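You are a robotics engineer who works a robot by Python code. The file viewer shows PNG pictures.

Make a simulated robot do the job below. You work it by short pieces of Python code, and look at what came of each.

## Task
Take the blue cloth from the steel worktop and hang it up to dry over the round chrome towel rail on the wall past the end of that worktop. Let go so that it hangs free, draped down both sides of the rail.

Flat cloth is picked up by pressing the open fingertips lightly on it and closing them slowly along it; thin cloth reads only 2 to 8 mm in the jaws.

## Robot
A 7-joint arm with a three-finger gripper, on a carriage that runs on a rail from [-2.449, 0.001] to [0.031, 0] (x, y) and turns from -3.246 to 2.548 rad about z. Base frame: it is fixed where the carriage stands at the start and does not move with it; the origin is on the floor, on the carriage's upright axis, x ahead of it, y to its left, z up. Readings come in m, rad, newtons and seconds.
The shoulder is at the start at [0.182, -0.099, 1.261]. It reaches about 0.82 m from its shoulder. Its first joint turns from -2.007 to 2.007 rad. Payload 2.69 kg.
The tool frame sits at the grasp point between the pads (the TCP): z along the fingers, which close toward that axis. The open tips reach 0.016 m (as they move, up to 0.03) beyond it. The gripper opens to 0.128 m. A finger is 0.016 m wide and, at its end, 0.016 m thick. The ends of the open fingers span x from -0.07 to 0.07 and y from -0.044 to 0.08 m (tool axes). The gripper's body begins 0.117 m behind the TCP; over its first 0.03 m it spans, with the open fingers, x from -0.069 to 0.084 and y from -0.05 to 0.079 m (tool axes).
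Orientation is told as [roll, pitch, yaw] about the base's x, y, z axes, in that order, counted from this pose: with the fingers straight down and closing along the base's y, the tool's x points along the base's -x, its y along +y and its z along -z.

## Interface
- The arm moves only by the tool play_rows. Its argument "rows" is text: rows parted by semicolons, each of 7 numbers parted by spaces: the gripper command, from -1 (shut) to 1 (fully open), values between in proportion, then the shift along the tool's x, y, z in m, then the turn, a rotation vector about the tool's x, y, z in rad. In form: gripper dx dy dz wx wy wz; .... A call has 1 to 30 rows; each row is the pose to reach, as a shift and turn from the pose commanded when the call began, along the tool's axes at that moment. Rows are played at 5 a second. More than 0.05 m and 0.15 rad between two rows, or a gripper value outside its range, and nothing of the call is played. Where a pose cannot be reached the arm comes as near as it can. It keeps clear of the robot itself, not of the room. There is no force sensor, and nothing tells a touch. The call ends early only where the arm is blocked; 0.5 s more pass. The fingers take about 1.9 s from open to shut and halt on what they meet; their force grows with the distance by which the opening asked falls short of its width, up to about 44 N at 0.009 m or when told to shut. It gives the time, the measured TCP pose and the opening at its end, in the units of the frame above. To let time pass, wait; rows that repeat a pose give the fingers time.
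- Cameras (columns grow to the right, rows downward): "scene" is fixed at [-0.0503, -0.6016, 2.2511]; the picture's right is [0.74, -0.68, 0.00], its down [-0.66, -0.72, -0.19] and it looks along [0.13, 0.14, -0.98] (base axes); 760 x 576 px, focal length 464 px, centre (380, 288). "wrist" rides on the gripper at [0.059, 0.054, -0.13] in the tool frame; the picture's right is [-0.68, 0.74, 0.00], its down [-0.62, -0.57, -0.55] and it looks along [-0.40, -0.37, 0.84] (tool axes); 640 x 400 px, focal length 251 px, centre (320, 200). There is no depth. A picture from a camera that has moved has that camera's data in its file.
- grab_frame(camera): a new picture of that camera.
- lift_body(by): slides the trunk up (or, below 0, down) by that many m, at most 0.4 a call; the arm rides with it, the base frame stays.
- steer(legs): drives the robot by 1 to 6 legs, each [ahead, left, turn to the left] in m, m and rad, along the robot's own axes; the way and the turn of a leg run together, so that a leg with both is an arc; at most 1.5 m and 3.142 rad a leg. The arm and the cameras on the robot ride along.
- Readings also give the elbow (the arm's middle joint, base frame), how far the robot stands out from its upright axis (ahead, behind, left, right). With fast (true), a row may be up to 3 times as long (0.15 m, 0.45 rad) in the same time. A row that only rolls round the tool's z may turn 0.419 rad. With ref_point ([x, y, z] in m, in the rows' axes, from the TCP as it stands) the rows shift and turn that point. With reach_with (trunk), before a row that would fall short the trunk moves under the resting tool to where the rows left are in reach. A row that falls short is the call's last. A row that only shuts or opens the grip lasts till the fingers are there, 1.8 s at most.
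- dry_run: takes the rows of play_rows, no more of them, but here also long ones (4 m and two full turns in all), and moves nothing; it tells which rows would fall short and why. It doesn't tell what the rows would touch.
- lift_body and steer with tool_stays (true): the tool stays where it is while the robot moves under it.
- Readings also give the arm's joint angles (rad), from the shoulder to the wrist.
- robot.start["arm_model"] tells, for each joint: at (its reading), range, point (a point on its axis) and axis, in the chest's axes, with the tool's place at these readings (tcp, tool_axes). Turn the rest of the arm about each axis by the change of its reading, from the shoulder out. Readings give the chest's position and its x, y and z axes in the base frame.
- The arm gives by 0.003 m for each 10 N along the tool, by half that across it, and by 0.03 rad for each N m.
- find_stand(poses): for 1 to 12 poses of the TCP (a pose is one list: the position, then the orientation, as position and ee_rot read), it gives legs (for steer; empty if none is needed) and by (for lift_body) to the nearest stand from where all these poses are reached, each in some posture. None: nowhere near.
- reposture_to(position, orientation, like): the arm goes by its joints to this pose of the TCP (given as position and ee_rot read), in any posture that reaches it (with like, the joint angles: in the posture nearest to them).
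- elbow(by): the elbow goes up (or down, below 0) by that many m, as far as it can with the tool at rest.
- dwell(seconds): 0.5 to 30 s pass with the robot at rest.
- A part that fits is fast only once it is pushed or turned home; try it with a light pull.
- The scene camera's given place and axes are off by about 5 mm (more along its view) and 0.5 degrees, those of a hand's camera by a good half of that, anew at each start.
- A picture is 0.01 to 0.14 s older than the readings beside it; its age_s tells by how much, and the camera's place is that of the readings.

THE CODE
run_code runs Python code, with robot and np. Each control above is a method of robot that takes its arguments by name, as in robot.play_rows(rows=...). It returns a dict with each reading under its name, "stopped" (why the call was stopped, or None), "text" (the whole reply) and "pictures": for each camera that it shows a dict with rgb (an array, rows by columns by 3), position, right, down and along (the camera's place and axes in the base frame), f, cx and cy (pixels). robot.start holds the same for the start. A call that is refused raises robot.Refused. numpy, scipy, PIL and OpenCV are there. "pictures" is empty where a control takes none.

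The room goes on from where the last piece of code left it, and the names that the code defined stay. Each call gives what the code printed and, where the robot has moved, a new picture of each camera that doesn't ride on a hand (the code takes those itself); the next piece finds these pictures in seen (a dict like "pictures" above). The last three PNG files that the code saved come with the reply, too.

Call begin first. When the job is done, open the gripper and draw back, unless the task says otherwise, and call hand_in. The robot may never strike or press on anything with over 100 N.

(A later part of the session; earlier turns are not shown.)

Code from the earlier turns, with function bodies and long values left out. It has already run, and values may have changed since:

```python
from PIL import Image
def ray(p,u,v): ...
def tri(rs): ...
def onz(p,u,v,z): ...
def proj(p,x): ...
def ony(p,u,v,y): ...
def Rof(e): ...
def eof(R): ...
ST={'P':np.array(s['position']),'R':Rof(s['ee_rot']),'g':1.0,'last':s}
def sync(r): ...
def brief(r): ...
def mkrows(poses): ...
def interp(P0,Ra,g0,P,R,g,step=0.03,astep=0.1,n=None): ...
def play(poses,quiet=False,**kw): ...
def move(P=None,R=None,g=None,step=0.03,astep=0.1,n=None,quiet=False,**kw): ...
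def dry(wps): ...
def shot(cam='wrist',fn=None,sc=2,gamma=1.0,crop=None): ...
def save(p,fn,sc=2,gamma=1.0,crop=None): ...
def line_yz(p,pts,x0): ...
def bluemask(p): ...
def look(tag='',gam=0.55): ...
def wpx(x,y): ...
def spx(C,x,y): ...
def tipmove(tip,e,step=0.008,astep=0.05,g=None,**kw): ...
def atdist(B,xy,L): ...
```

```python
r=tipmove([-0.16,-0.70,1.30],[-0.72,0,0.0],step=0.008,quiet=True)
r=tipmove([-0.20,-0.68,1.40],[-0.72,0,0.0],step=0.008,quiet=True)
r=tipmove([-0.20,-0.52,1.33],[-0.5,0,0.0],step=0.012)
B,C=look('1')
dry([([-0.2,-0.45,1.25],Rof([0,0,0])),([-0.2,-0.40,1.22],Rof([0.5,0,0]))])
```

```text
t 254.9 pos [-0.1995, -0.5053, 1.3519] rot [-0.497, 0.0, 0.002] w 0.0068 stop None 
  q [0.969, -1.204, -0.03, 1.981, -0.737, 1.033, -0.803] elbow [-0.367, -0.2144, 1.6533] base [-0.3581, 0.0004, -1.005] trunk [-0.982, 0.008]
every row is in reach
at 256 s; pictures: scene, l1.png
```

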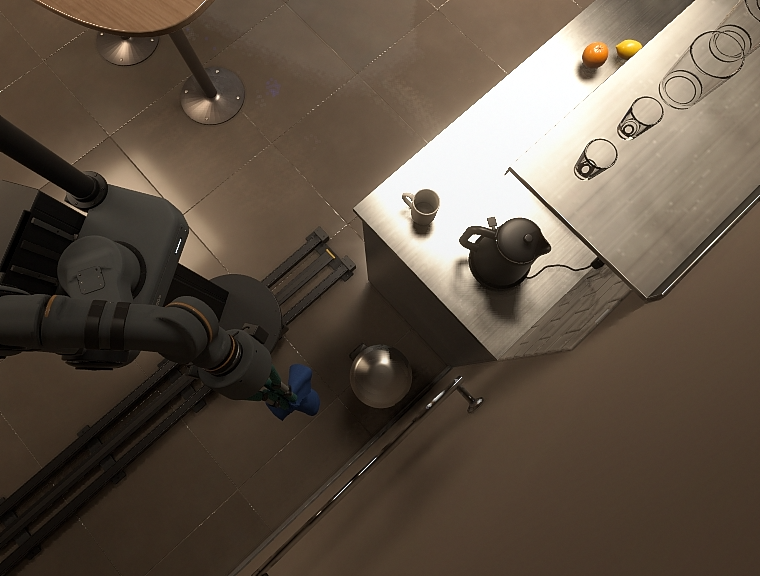

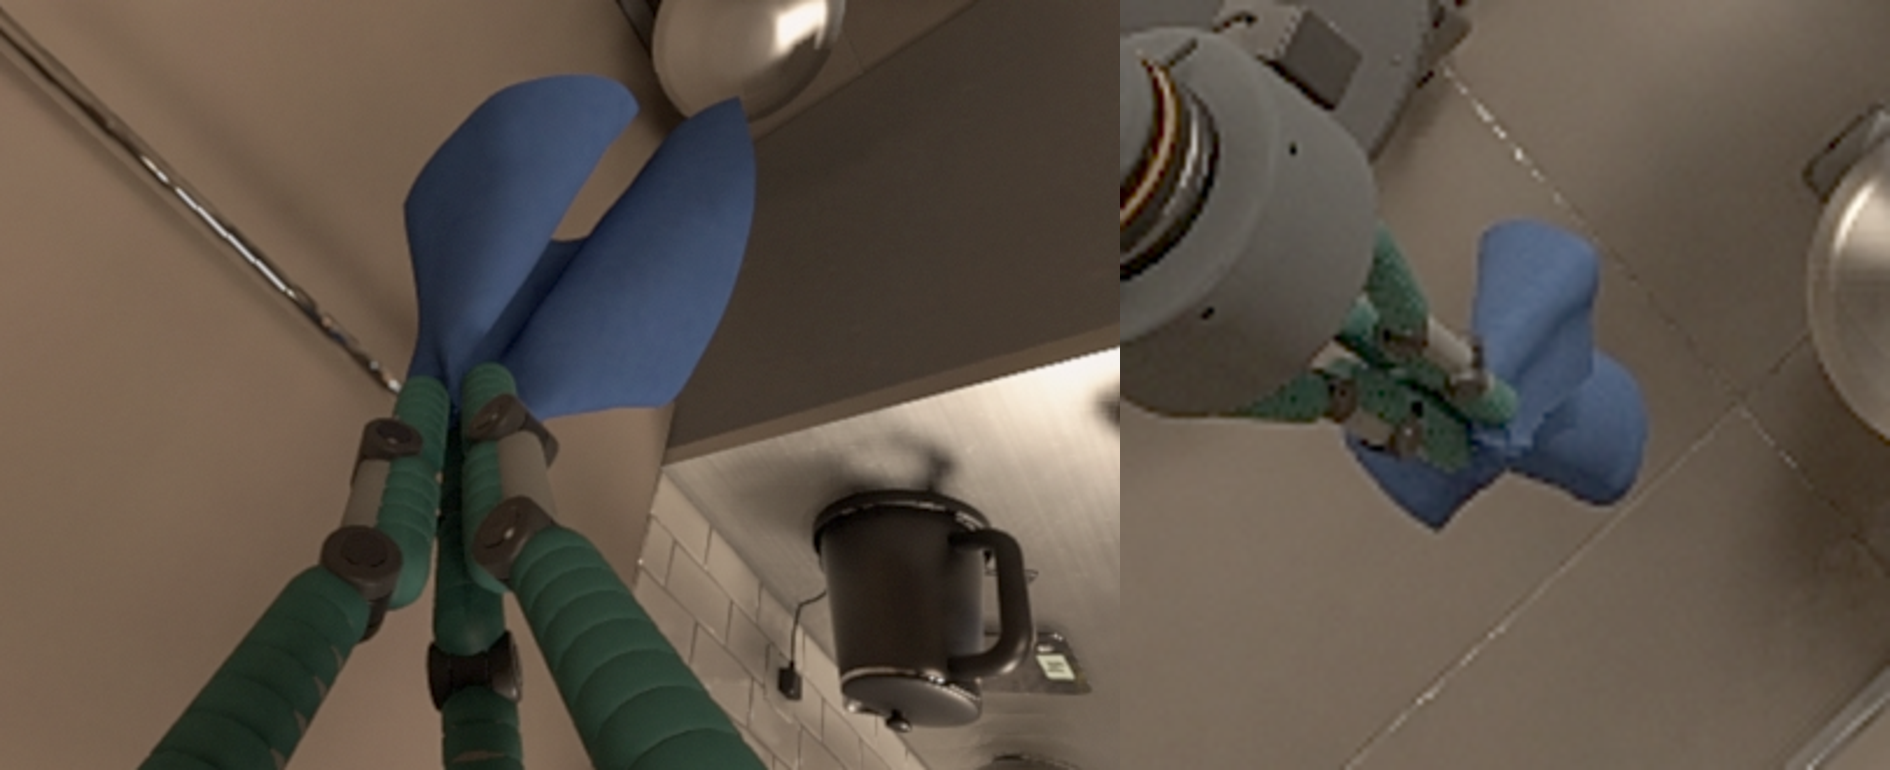

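```python
r=move([-0.2,-0.52,1.33],Rof([-0.1,0,0]),step=0.015,astep=0.05,quiet=True)
r=move([-0.2,-0.52,1.33],Rof([0,0,-1.57]),step=0.015,astep=0.09)
r=move([-0.2,-0.52,1.33],Rof([0.1,0,-3.1]),step=0.015,astep=0.09)
r=move([-0.2,-0.58,1.38],Rof([0.72,0,-np.pi]),step=0.015,astep=0.05)
robot.dwell(seconds=1)
def look(tag='',gam=0.55):
    B=shot('wrist');C=shot('scene')
    u,v=proj(C,ST['P']+[0,-0.0,-0.08]).astype(int)
    a=Image.fromarray((255*(B['rgb']/255.)**0.7).astype(np.uint8)).crop((80,0,560,400)).resize((924,770),Image.BICUBIC)
    b=Image.fromarray((255*(C['rgb']/255.)**gam).astype(np.uint8)).crop((u-70,v-70,u+70,v+70)).resize((770,770),Image.BICUBIC)
    M=Image.new('RGB',(1694,770));M.paste(a,(0,0));M.paste(b,(924,0));M.save('l%s.png'%tag)
    return B,C
def wpx(x,y): return 80+x/1.925,y/1.925
def spx(C,x,y):
    u,v=proj(C,ST['P']+[0,-0.0,-0.08]).astype(int);return u-70+(x-924)/5.5,v-70+y/5.5
B,C=look('1')
```

```text
t 263.1 pos [-0.2004, -0.5203, 1.3284] rot [0.0, -0.003, -1.571] w 0.0068 stop None 
  q [0.841, -0.75, 0.319, 1.478, -0.476, 1.6, 0.005] elbow [-0.31, -0.3099, 1.6255] base [-0.3581, 0.0004, -1.005] trunk [-0.982, 0.008]
t 267.2 pos [-0.2004, -0.5207, 1.3288] rot [0.097, 0.0, -3.105] w 0.0068 stop None 
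  q [0.742, -0.648, 0.197, 1.662, -0.449, 1.415, 1.62] elbow [-0.3078, -0.2855, 1.6393] base [-0.3581, 0.0004, -1.005] trunk [-0.982, 0.008]
t 270.3 pos [-0.2014, -0.58, 1.3793] rot [0.717, 0.002, 3.138] w 0.0068 stop None 
  q [0.648, -0.705, -0.099, 2.096, -0.892, 0.757, 2.463] elbow [-0.3329, -0.2132, 1.6524] base [-0.3581, 0.0004, -1.005] trunk [-0.982, 0.008]
at 272 s; pictures: scene, l1.png
```

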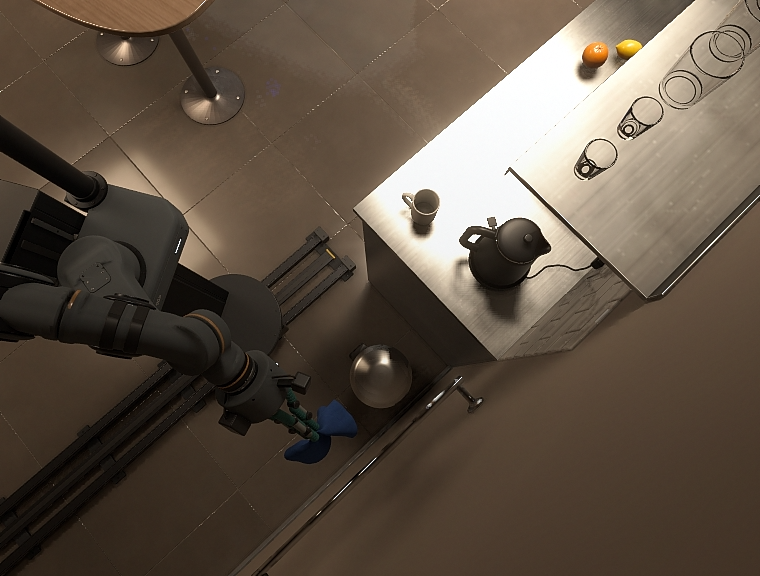

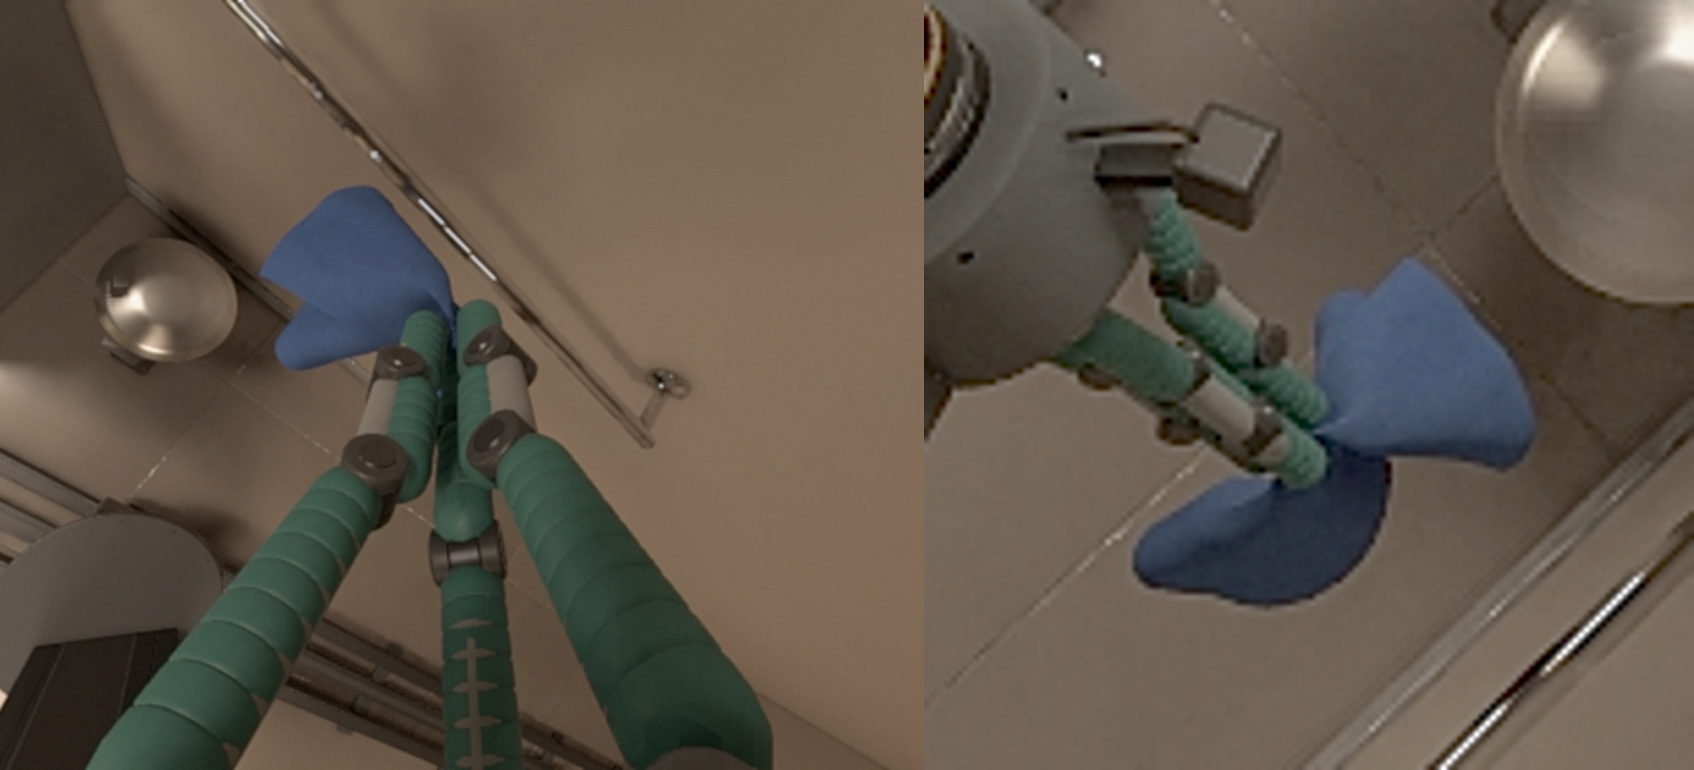

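```python
F=-np.pi
r=tipmove([-0.2,-0.70,1.39],[0.78,0,F],step=0.012,quiet=True)
r=tipmove([-0.2,-0.745,1.39],[0.78,0,F],step=0.006)
B,C=look('1')
r=tipmove([-0.2,-0.774,1.385],[0.78,0,F],step=0.005)
B,C=look('2')
```

```text
t 278.4 pos [-0.2007, -0.7238, 1.4084] rot [0.781, 0.006, 3.138] w 0.0068 stop None 
  q [0.689, -0.534, 0.293, 1.524, -0.684, 0.754, 2.086] elbow [-0.2955, -0.313, 1.6278] base [-0.3581, 0.0004, -1.005] trunk [-0.982, 0.008]
t 280.7 pos [-0.2016, -0.7538, 1.4061] rot [0.781, 0.004, 3.139] w 0.0068 stop None 
  q [0.684, -0.492, 0.387, 1.389, -0.635, 0.775, 1.998] elbow [-0.2863, -0.3409, 1.6184] base [-0.3581, 0.0004, -1.005] trunk [-0.982, 0.008]
at 281 s; pictures: scene, l1.png, l2.png
```

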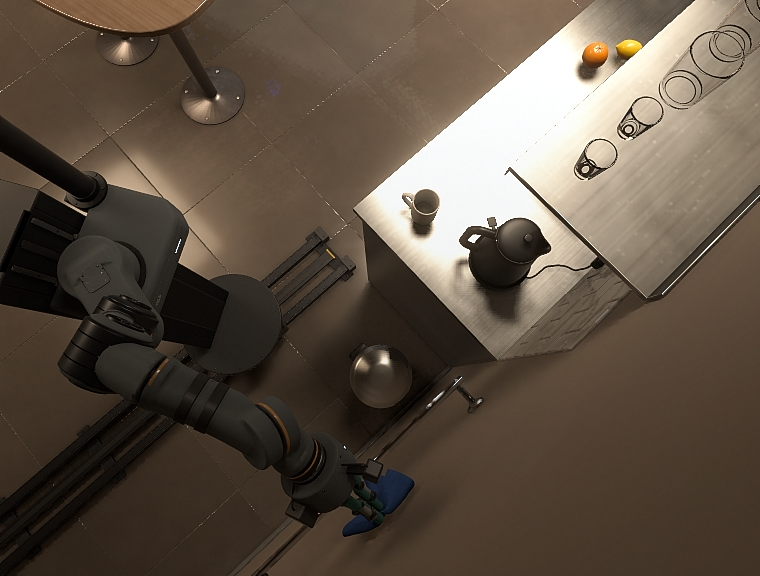

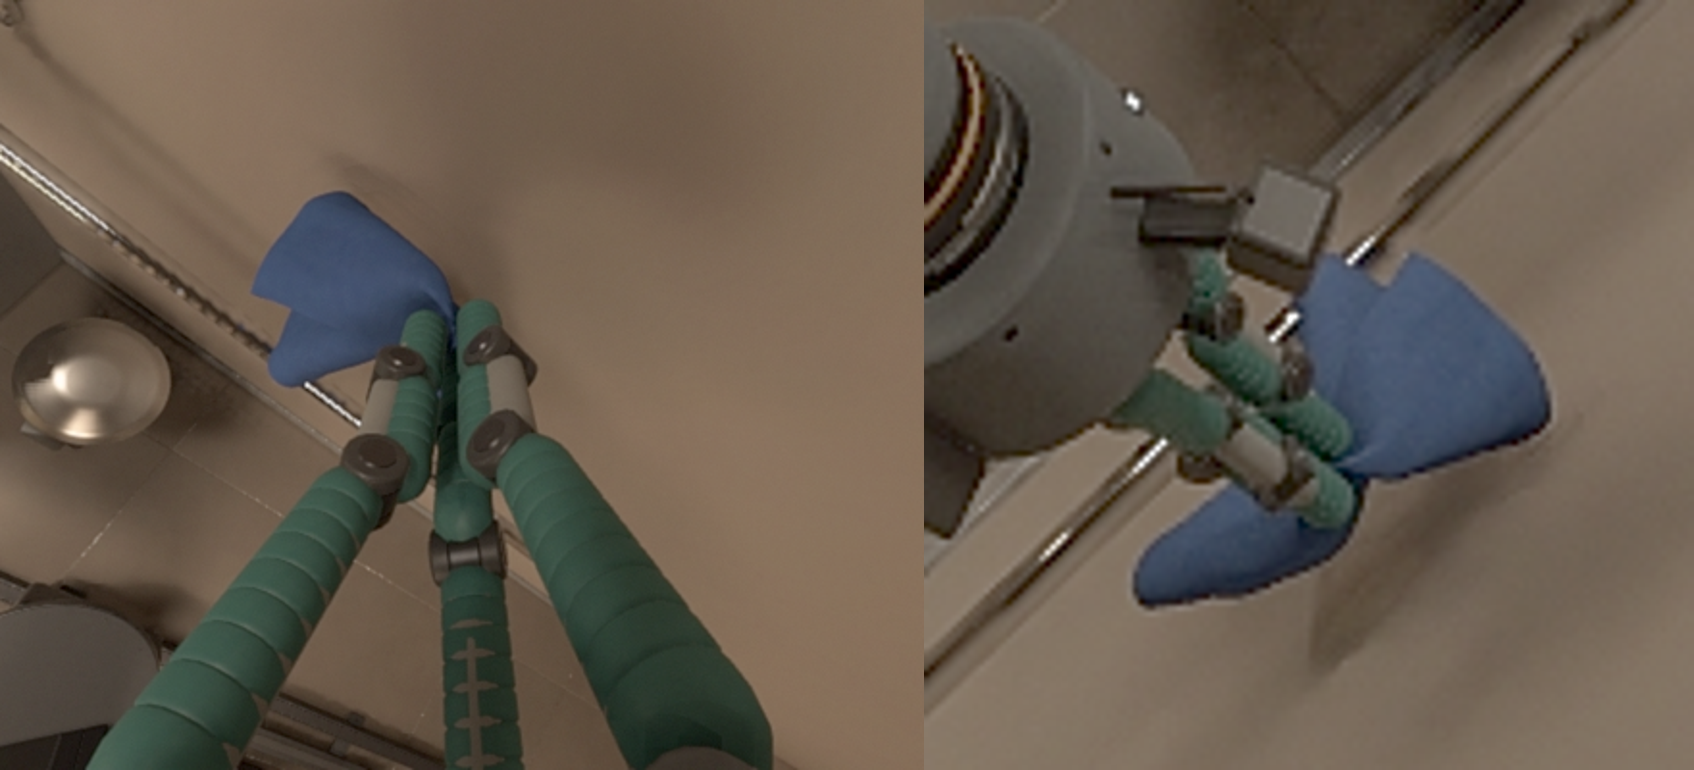

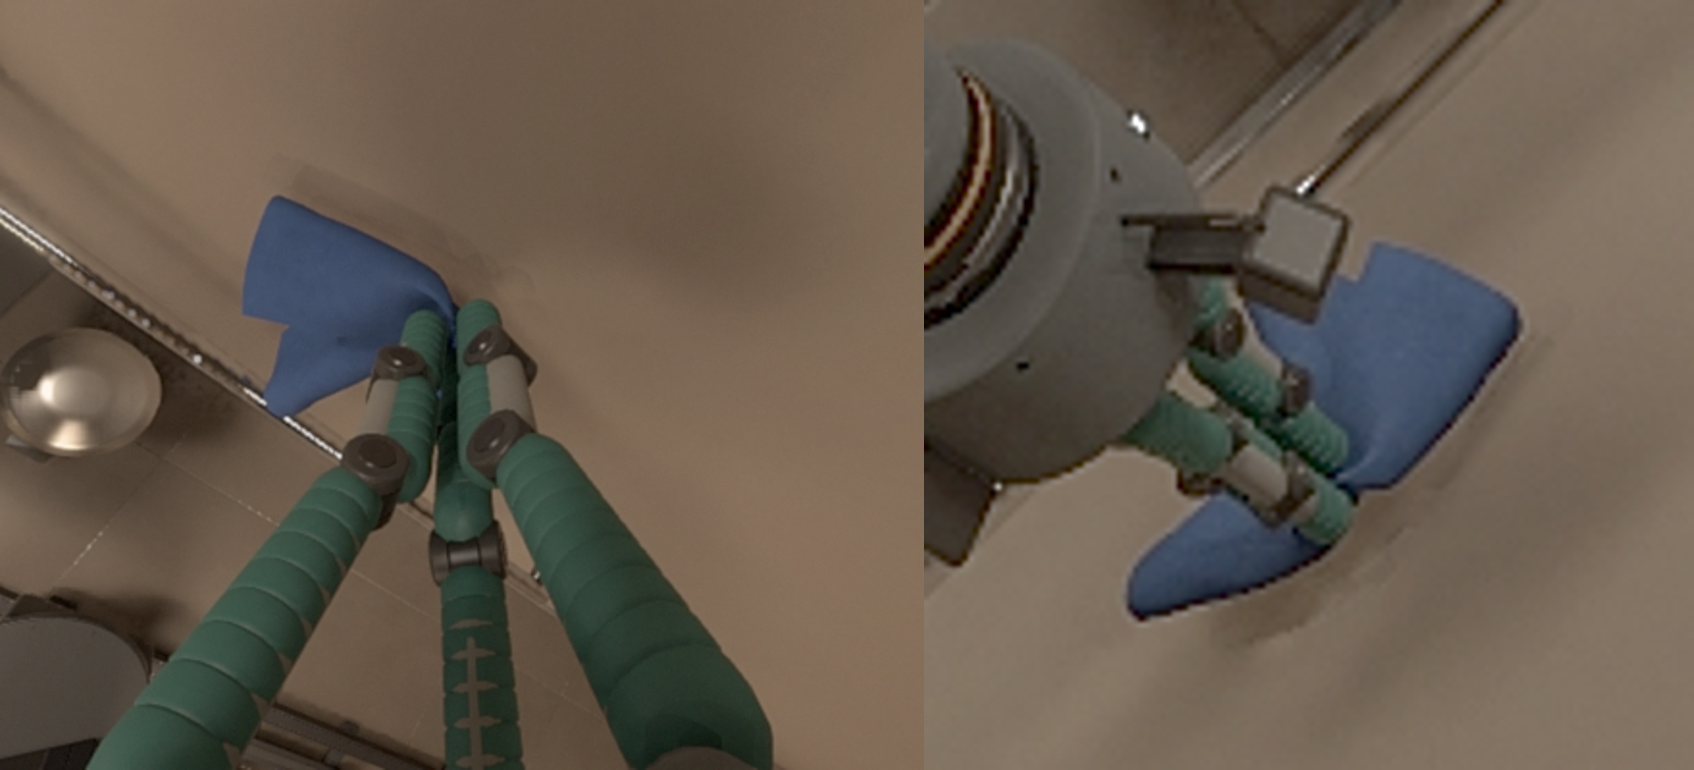

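```python
print(tri([ray(B,*wpx(272,412)),ray(C,*spx(C,1240,292))]), atdist(B,(272,412),0.16))
r=tipmove([-0.2,-0.777,1.35],[0.85,0,F],step=0.004,astep=0.02)
B,C=look('1')
r=tipmove([-0.2,-0.777,1.32],[0.85,0,F],step=0.004)
B,C=look('2')
```

```text
(array([-0.1903, -0.7174,  1.3012]), [0.0101, 0.0101]) [-0.1906 -0.7218  1.2352]
t 283.6 pos [-0.2, -0.7561, 1.3662] rot [0.849, 0.006, 3.14] w 0.0068 stop None 
  q [0.674, -0.492, 0.386, 1.616, -0.864, 0.503, 2.402] elbow [-0.2892, -0.337, 1.62] base [-0.3581, 0.0004, -1.005] trunk [-0.982, 0.008]
t 285.6 pos [-0.2001, -0.7544, 1.3374] rot [0.849, 0.006, 3.138] w 0.0068 stop None 
  q [0.705, -0.538, 0.424, 1.684, -1.044, 0.429, 2.641] elbow [-0.2884, -0.3434, 1.608] base [-0.3581, 0.0004, -1.005] trunk [-0.982, 0.008]
at 286 s; pictures: scene, l1.png, l2.png
```

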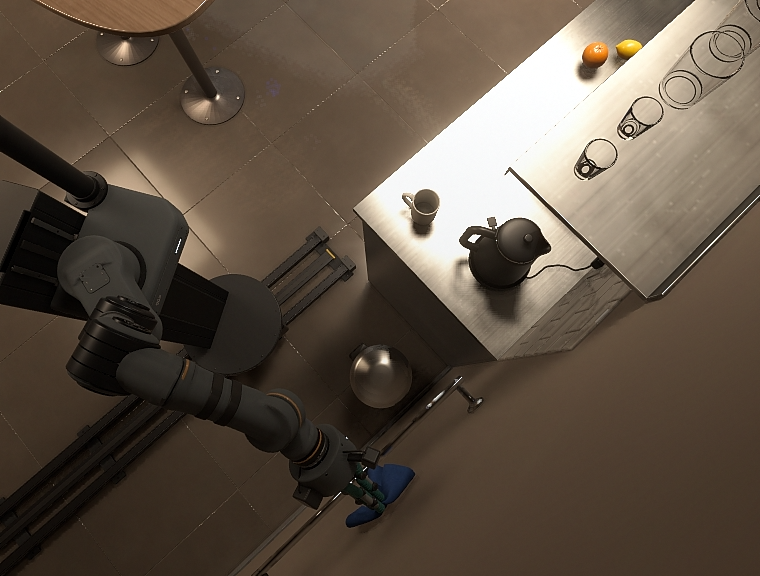

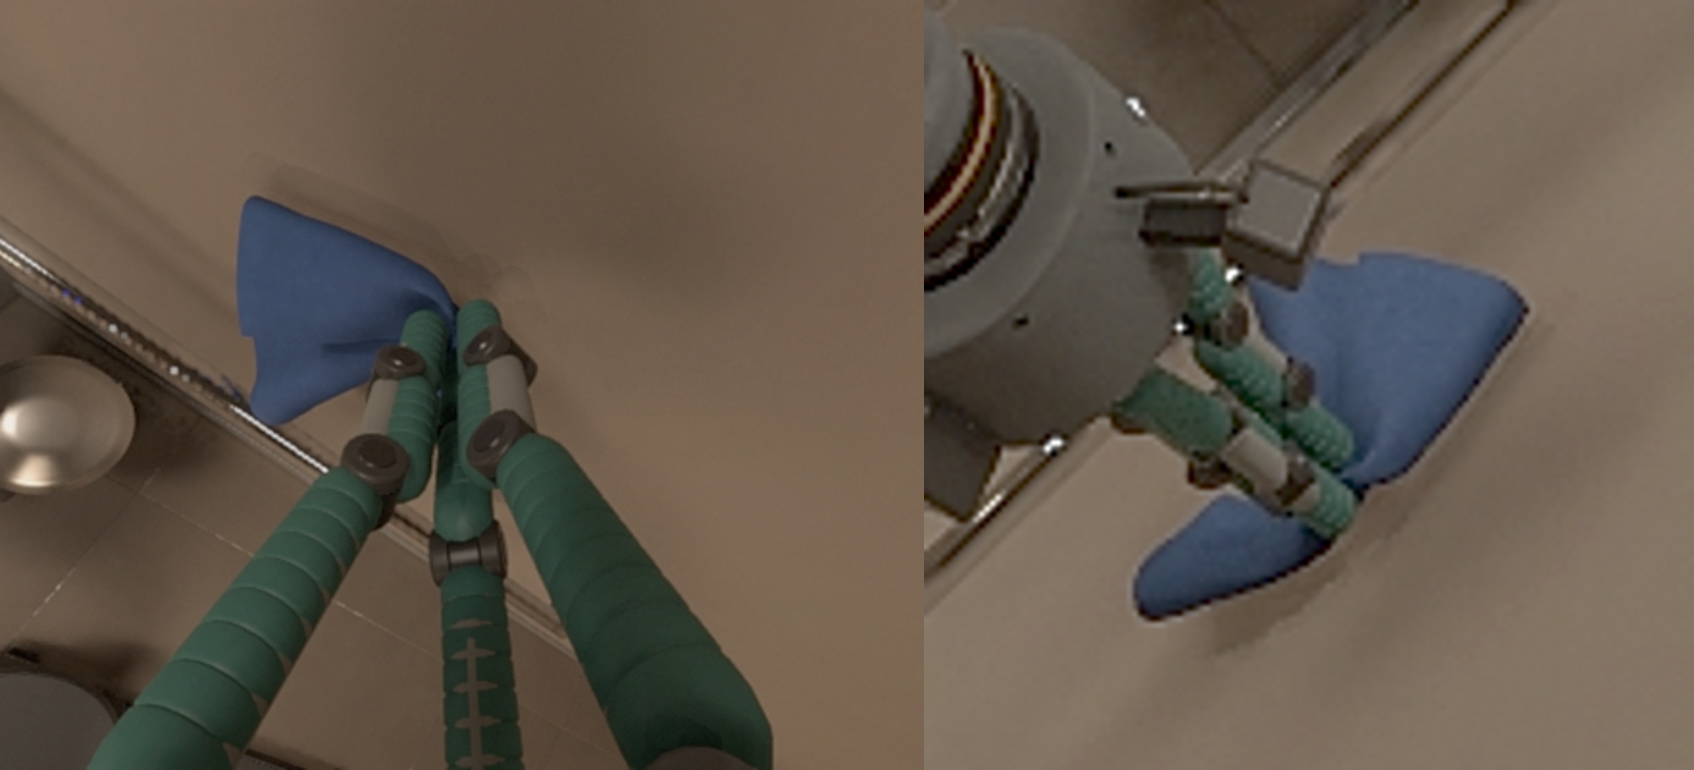

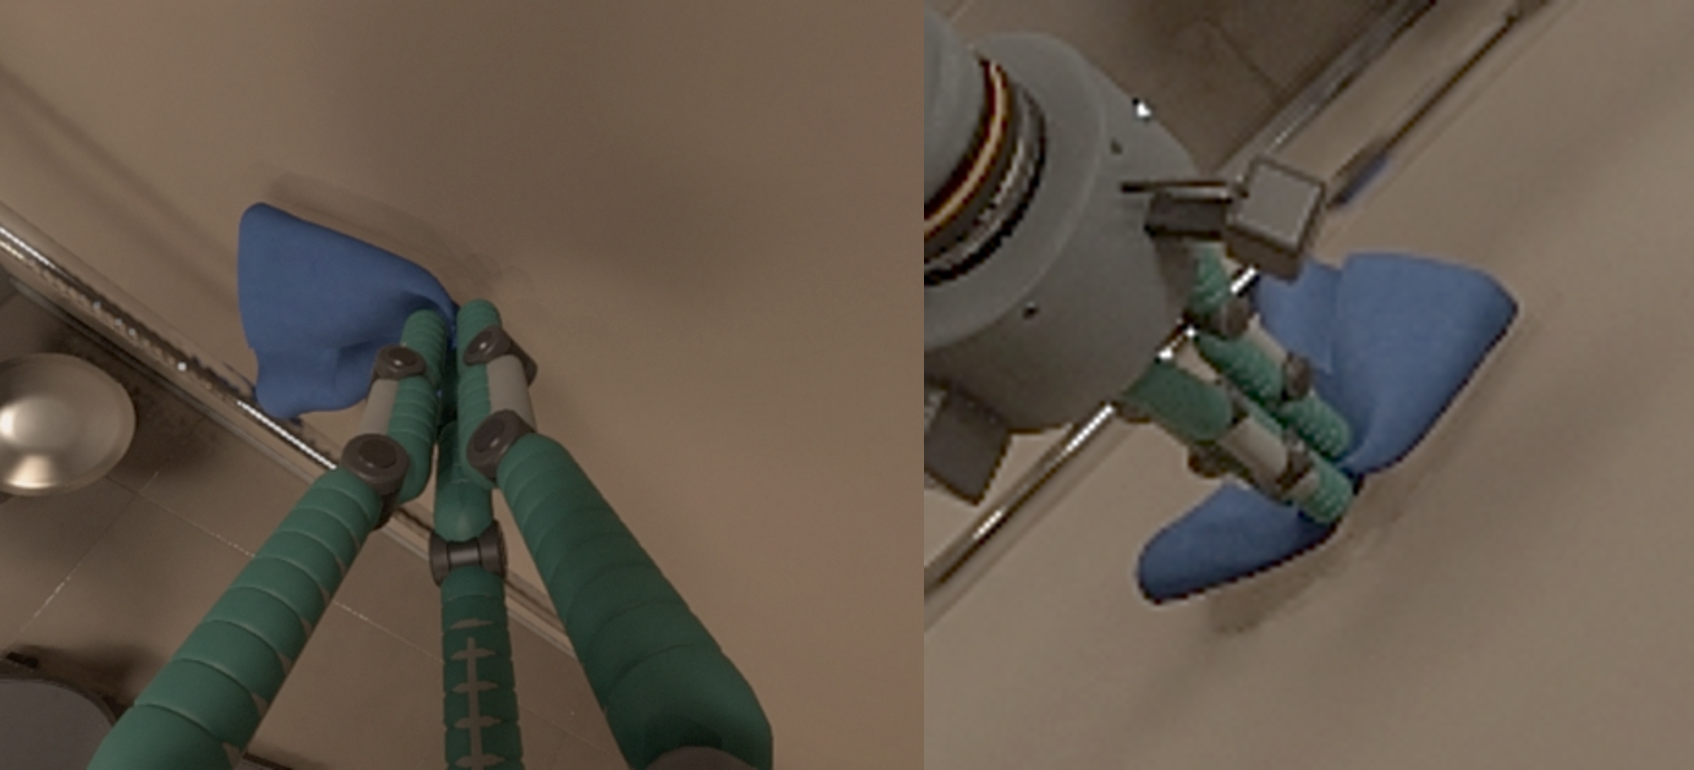

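```python
r=tipmove([-0.2,-0.772,1.32],[0.8,0,F],step=0.004,quiet=True)
r=robot.lift_body(by=-0.12,tool_stays=True);sync(r);brief(r)
r=tipmove([-0.2,-0.775,1.30],[0.8,0,F],step=0.004)
B,C=look('1')
r=tipmove([-0.2,-0.775,1.275],[0.8,0,F],step=0.004)
B,C=look('2')
```

```text
t 289.2 pos [-0.2013, -0.7509, 1.3394] rot [0.8, 0.003, 3.14] w 0.0068 stop None 
  q [0.66, -0.469, 0.367, 1.206, -0.625, 0.977, 1.834] elbow [-0.2879, -0.3314, 1.5024] base [-0.3581, 0.0004, -1.005] trunk [-0.862, 0.128]
t 290.9 pos [-0.1978, -0.7532, 1.3195] rot [0.8, 0.002, 3.14] w 0.0068 stop None 
  q [0.668, -0.483, 0.375, 1.283, -0.634, 0.887, 1.913] elbow [-0.2867, -0.3335, 1.5007] base [-0.3581, 0.0004, -1.005] trunk [-0.862, 0.128]
t 293.0 pos [-0.1996, -0.7559, 1.2957] rot [0.803, 0.001, 3.141] w 0.0068 stop None 
  q [0.681, -0.496, 0.384, 1.372, -0.651, 0.78, 2.005] elbow [-0.2886, -0.3358, 1.4975] base [-0.3581, 0.0004, -1.005] trunk [-0.862, 0.128]
at 293 s; pictures: scene, l1.png, l2.png
```

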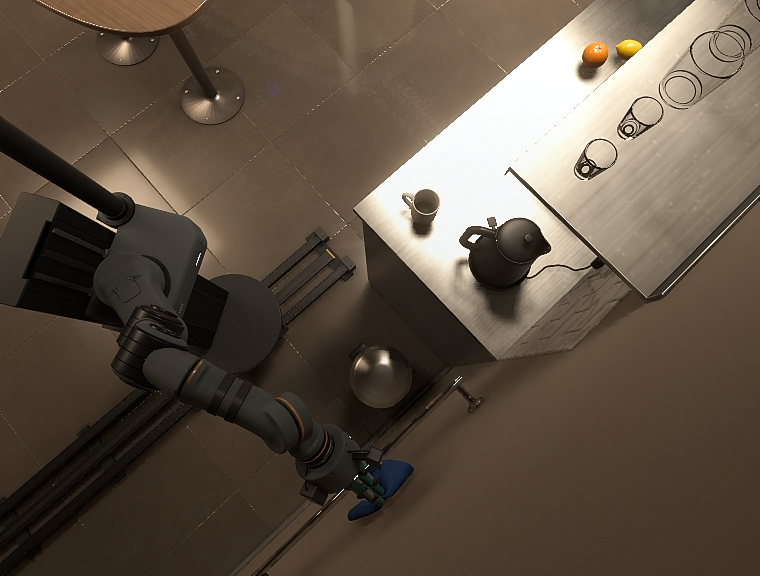

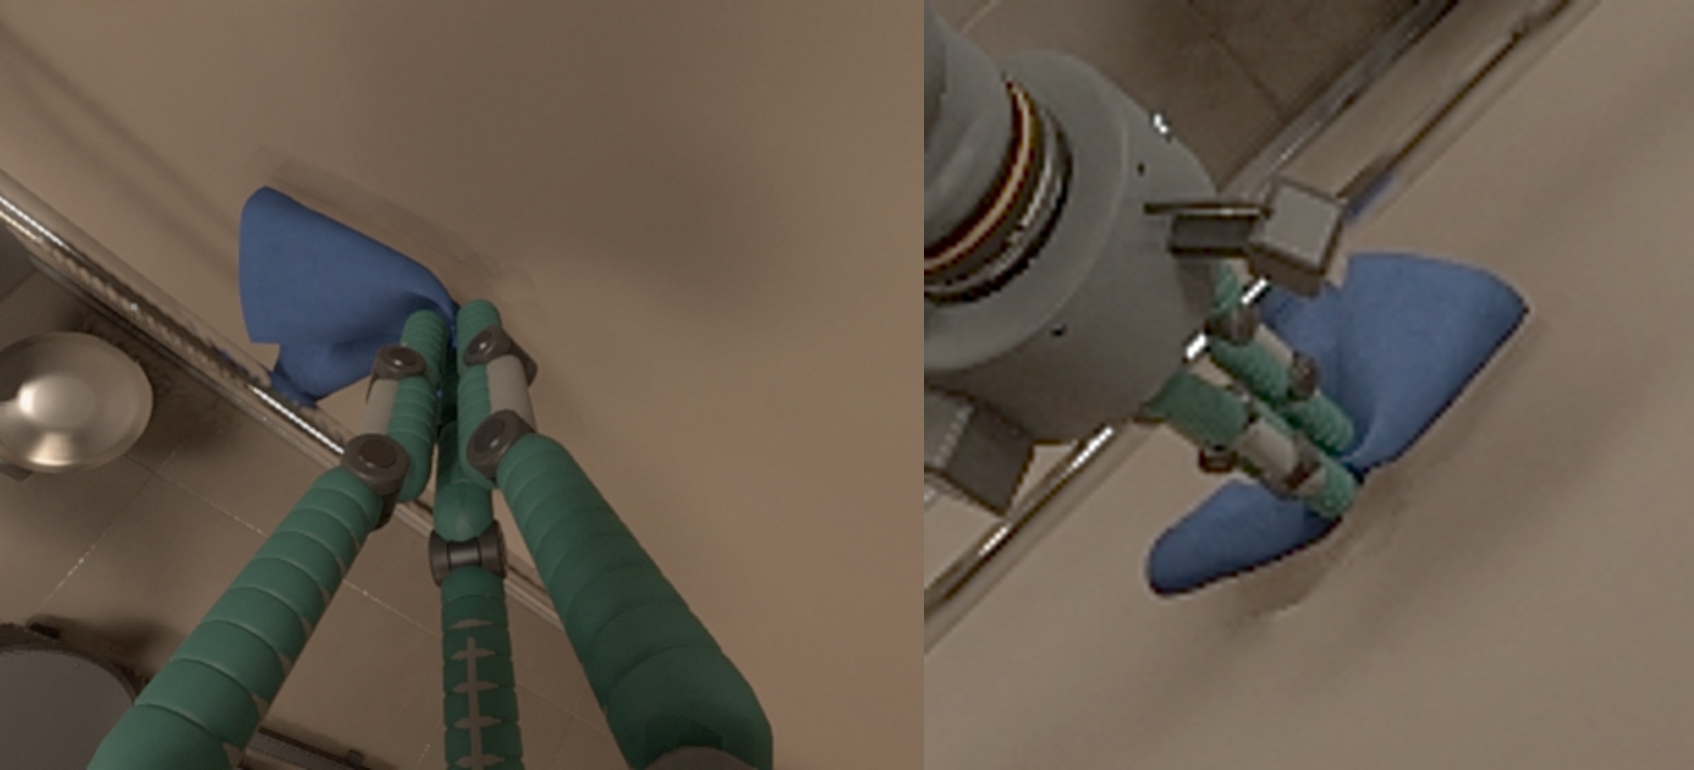

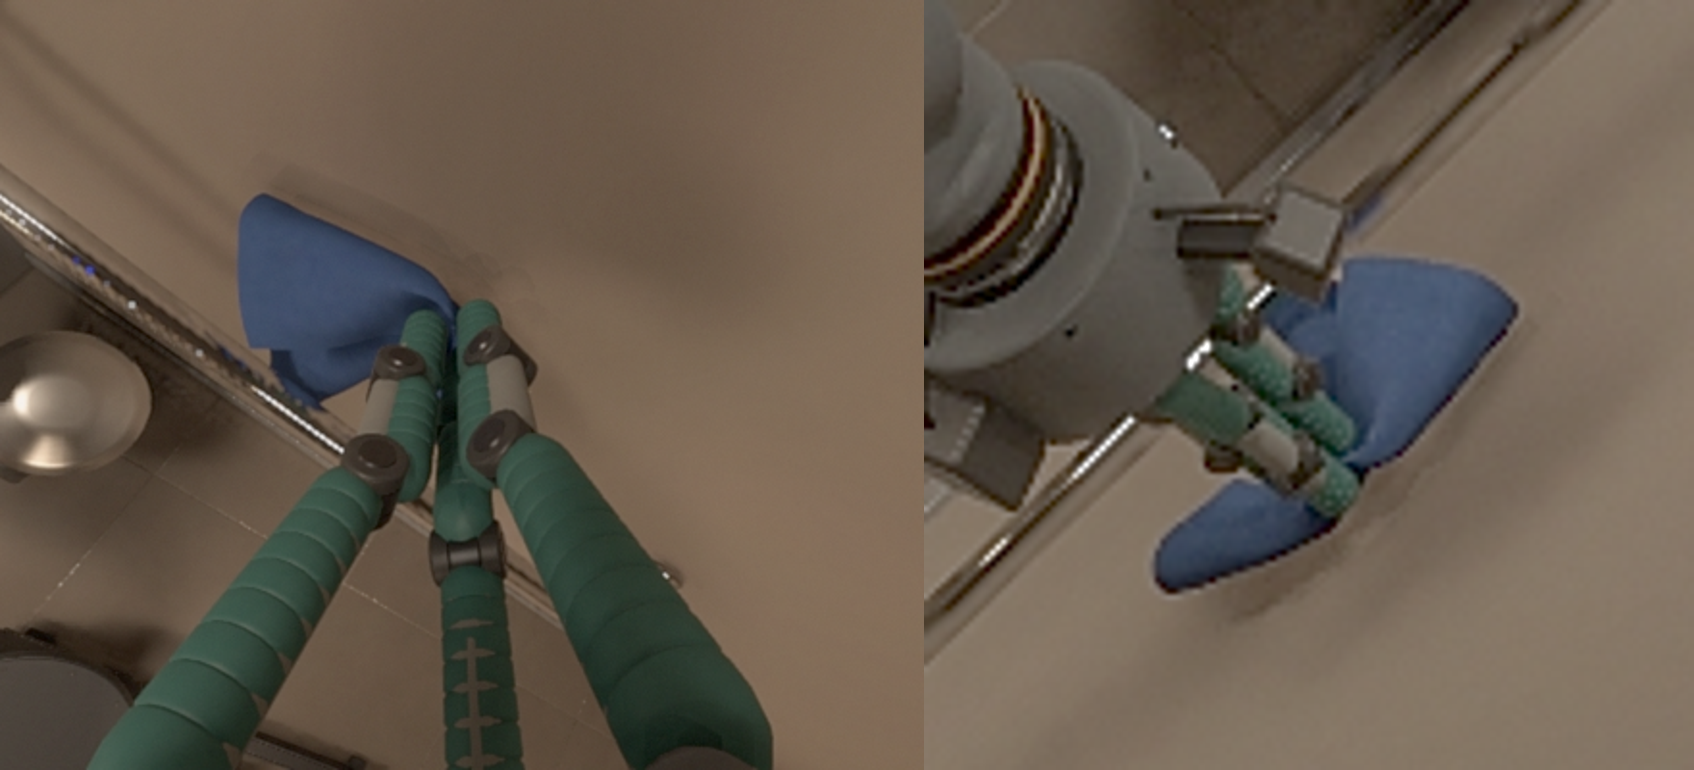

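```python
r=tipmove([-0.2,-0.74,1.28],[0.8,0,F],step=0.004)
B,C=look('1')
r=tipmove([-0.2,-0.705,1.27],[0.8,0,F],step=0.004)
B,C=look('2')
r=tipmove([-0.2,-0.68,1.25],[0.8,0,F],step=0.004)
B,C=look('3')
```

```text
t 295.3 pos [-0.1988, -0.7197, 1.2982] rot [0.798, -0.005, 3.141] w 0.0068 stop None 
  q [0.677, -0.532, 0.262, 1.536, -0.707, 0.764, 2.093] elbow [-0.2978, -0.3047, 1.5115] base [-0.3581, 0.0004, -1.005] trunk [-0.862, 0.128]
t 298.6 pos [-0.1999, -0.6849, 1.2892] rot [0.798, -0.005, 3.141] w 0.0068 stop None 
  q [0.667, -0.562, 0.154, 1.73, -0.785, 0.703, 2.241] elbow [-0.3037, -0.2777, 1.5219] base [-0.3581, 0.0004, -1.005] trunk [-0.862, 0.128]
t 301.3 pos [-0.1988, -0.6607, 1.2691] rot [0.798, -0.003, 3.141] w 0.0068 stop None 
  q [0.642, -0.565, 0.091, 1.902, -0.892, 0.62, 2.428] elbow [-0.3055, -0.2592, 1.5274] base [-0.3581, 0.0004, -1.005] trunk [-0.862, 0.128]
at 302 s; pictures: scene, l1.png, l2.png, l3.png
```

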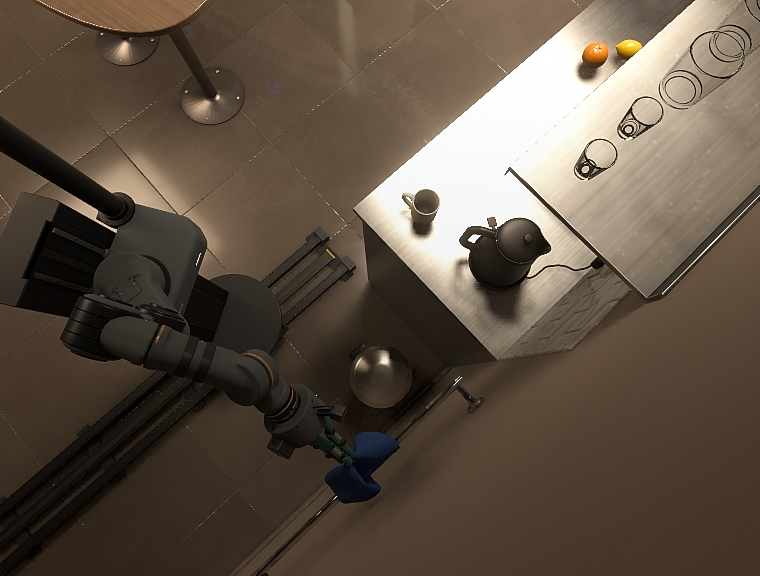

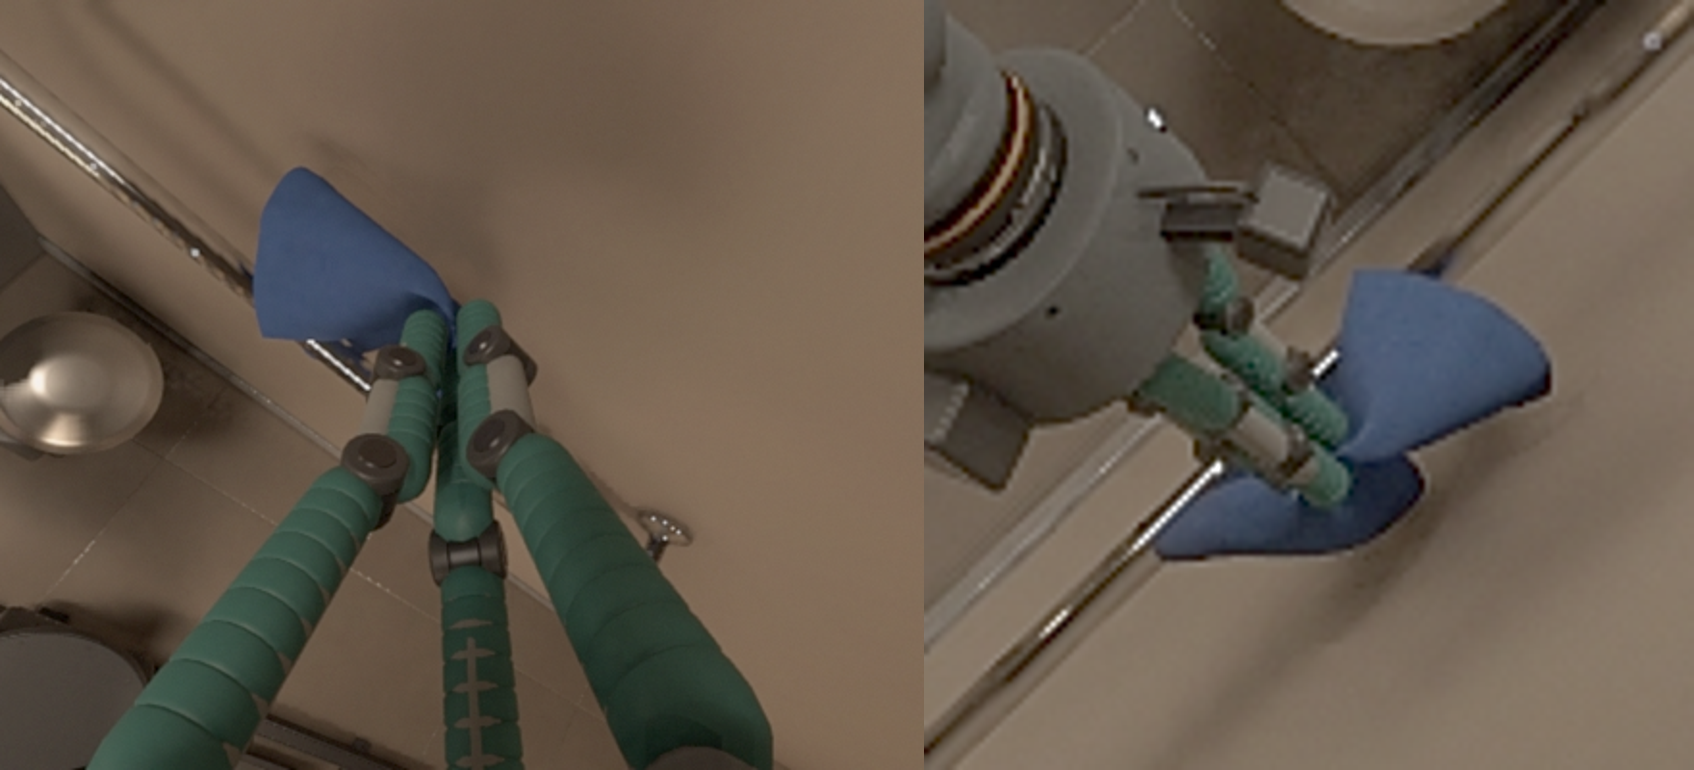

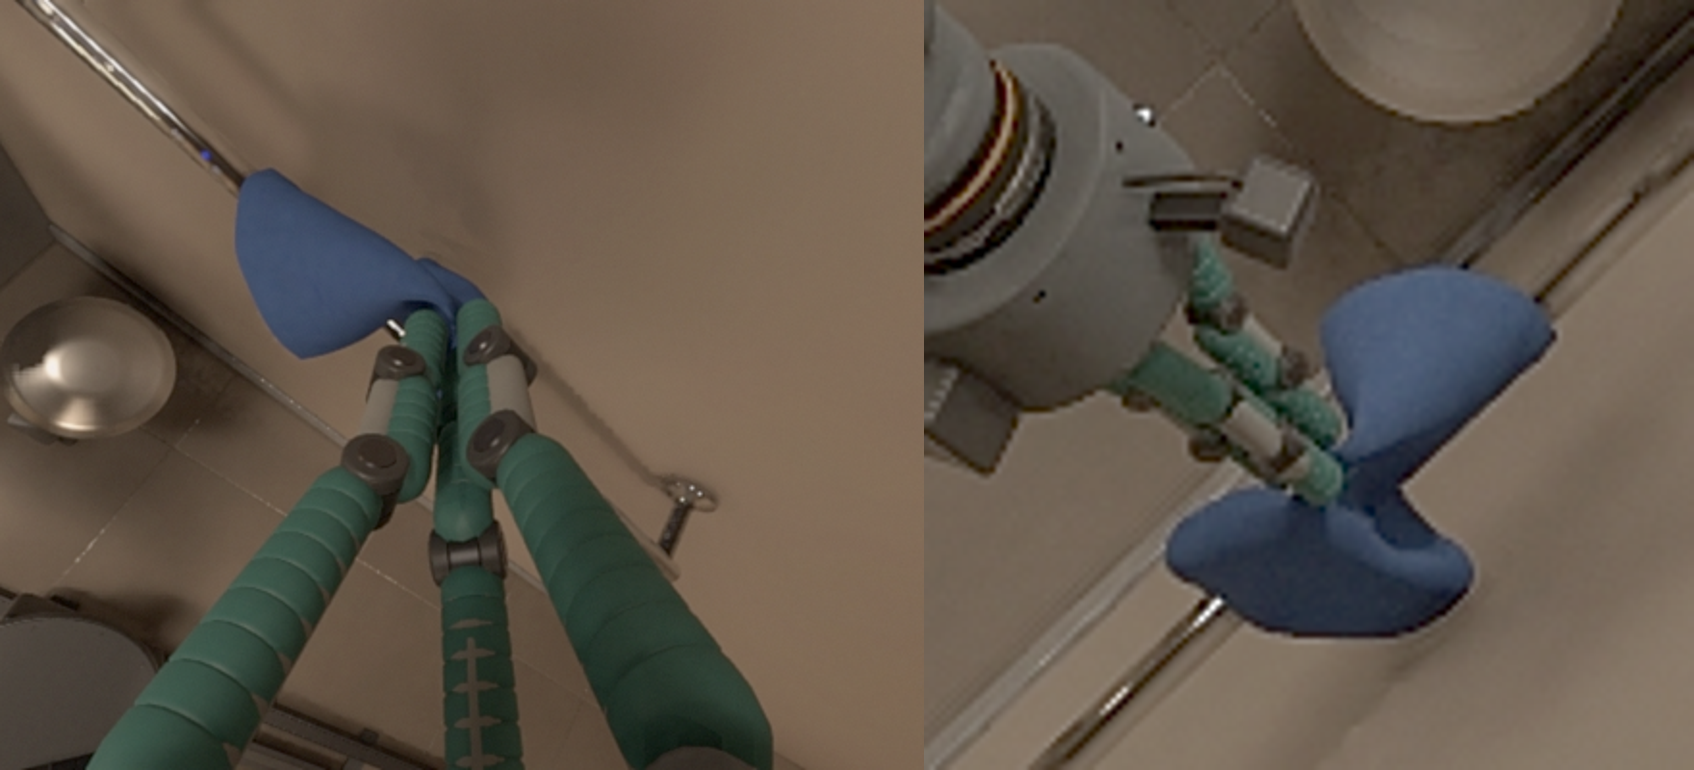

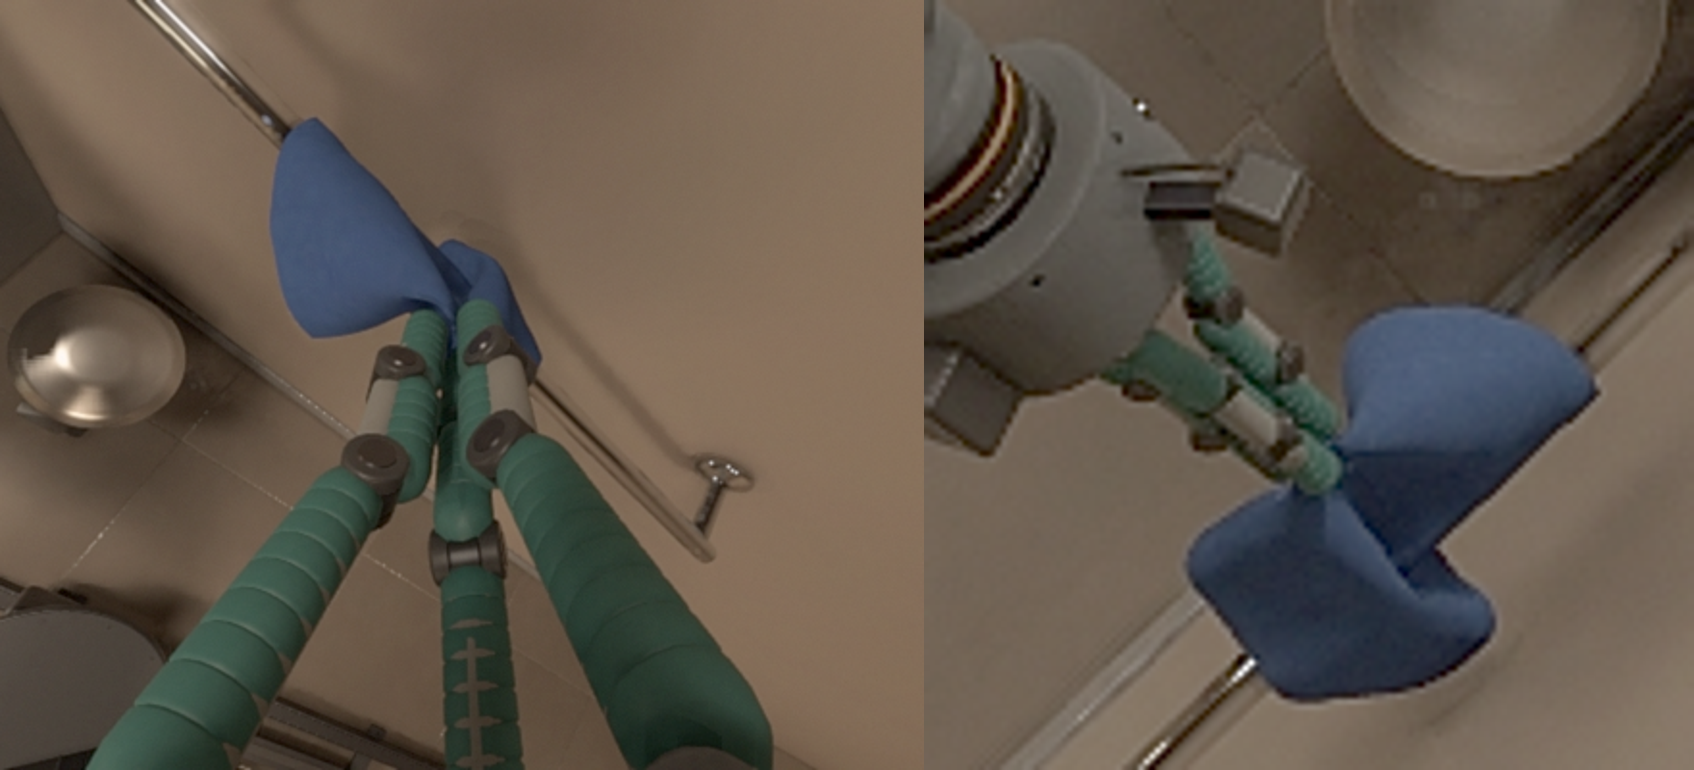

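```python
r=robot.lift_body(by=-0.10,tool_stays=True);sync(r);brief(r)
r=tipmove([-0.195,-0.675,1.22],[0.8,0,F],step=0.004)
B,C=look('1')
r=tipmove([-0.19,-0.672,1.185],[0.8,0,F],step=0.004)
B,C=look('2')
```

```text
t 304.0 pos [-0.1999, -0.6594, 1.2694] rot [0.798, -0.003, 3.141] w 0.0068 stop None 
  q [0.668, -0.604, 0.073, 1.506, -0.744, 1.038, 1.967] elbow [-0.3118, -0.2579, 1.4309] base [-0.3581, 0.0004, -1.005] trunk [-0.762, 0.228]
t 306.1 pos [-0.1948, -0.6568, 1.2393] rot [0.804, 0.003, 3.142] w 0.0068 stop None 
  q [0.667, -0.62, 0.056, 1.662, -0.777, 0.897, 2.126] elbow [-0.3127, -0.2534, 1.4323] base [-0.3581, 0.0004, -1.005] trunk [-0.762, 0.228]
t 309.1 pos [-0.1909, -0.6529, 1.2028] rot [0.804, 0.003, 3.142] w 0.0068 stop None 
  q [0.653, -0.618, 0.059, 1.81, -0.846, 0.756, 2.313] elbow [-0.3126, -0.2525, 1.4343] base [-0.3581, 0.0004, -1.005] trunk [-0.762, 0.228]
at 309 s; pictures: scene, l1.png, l2.png
```

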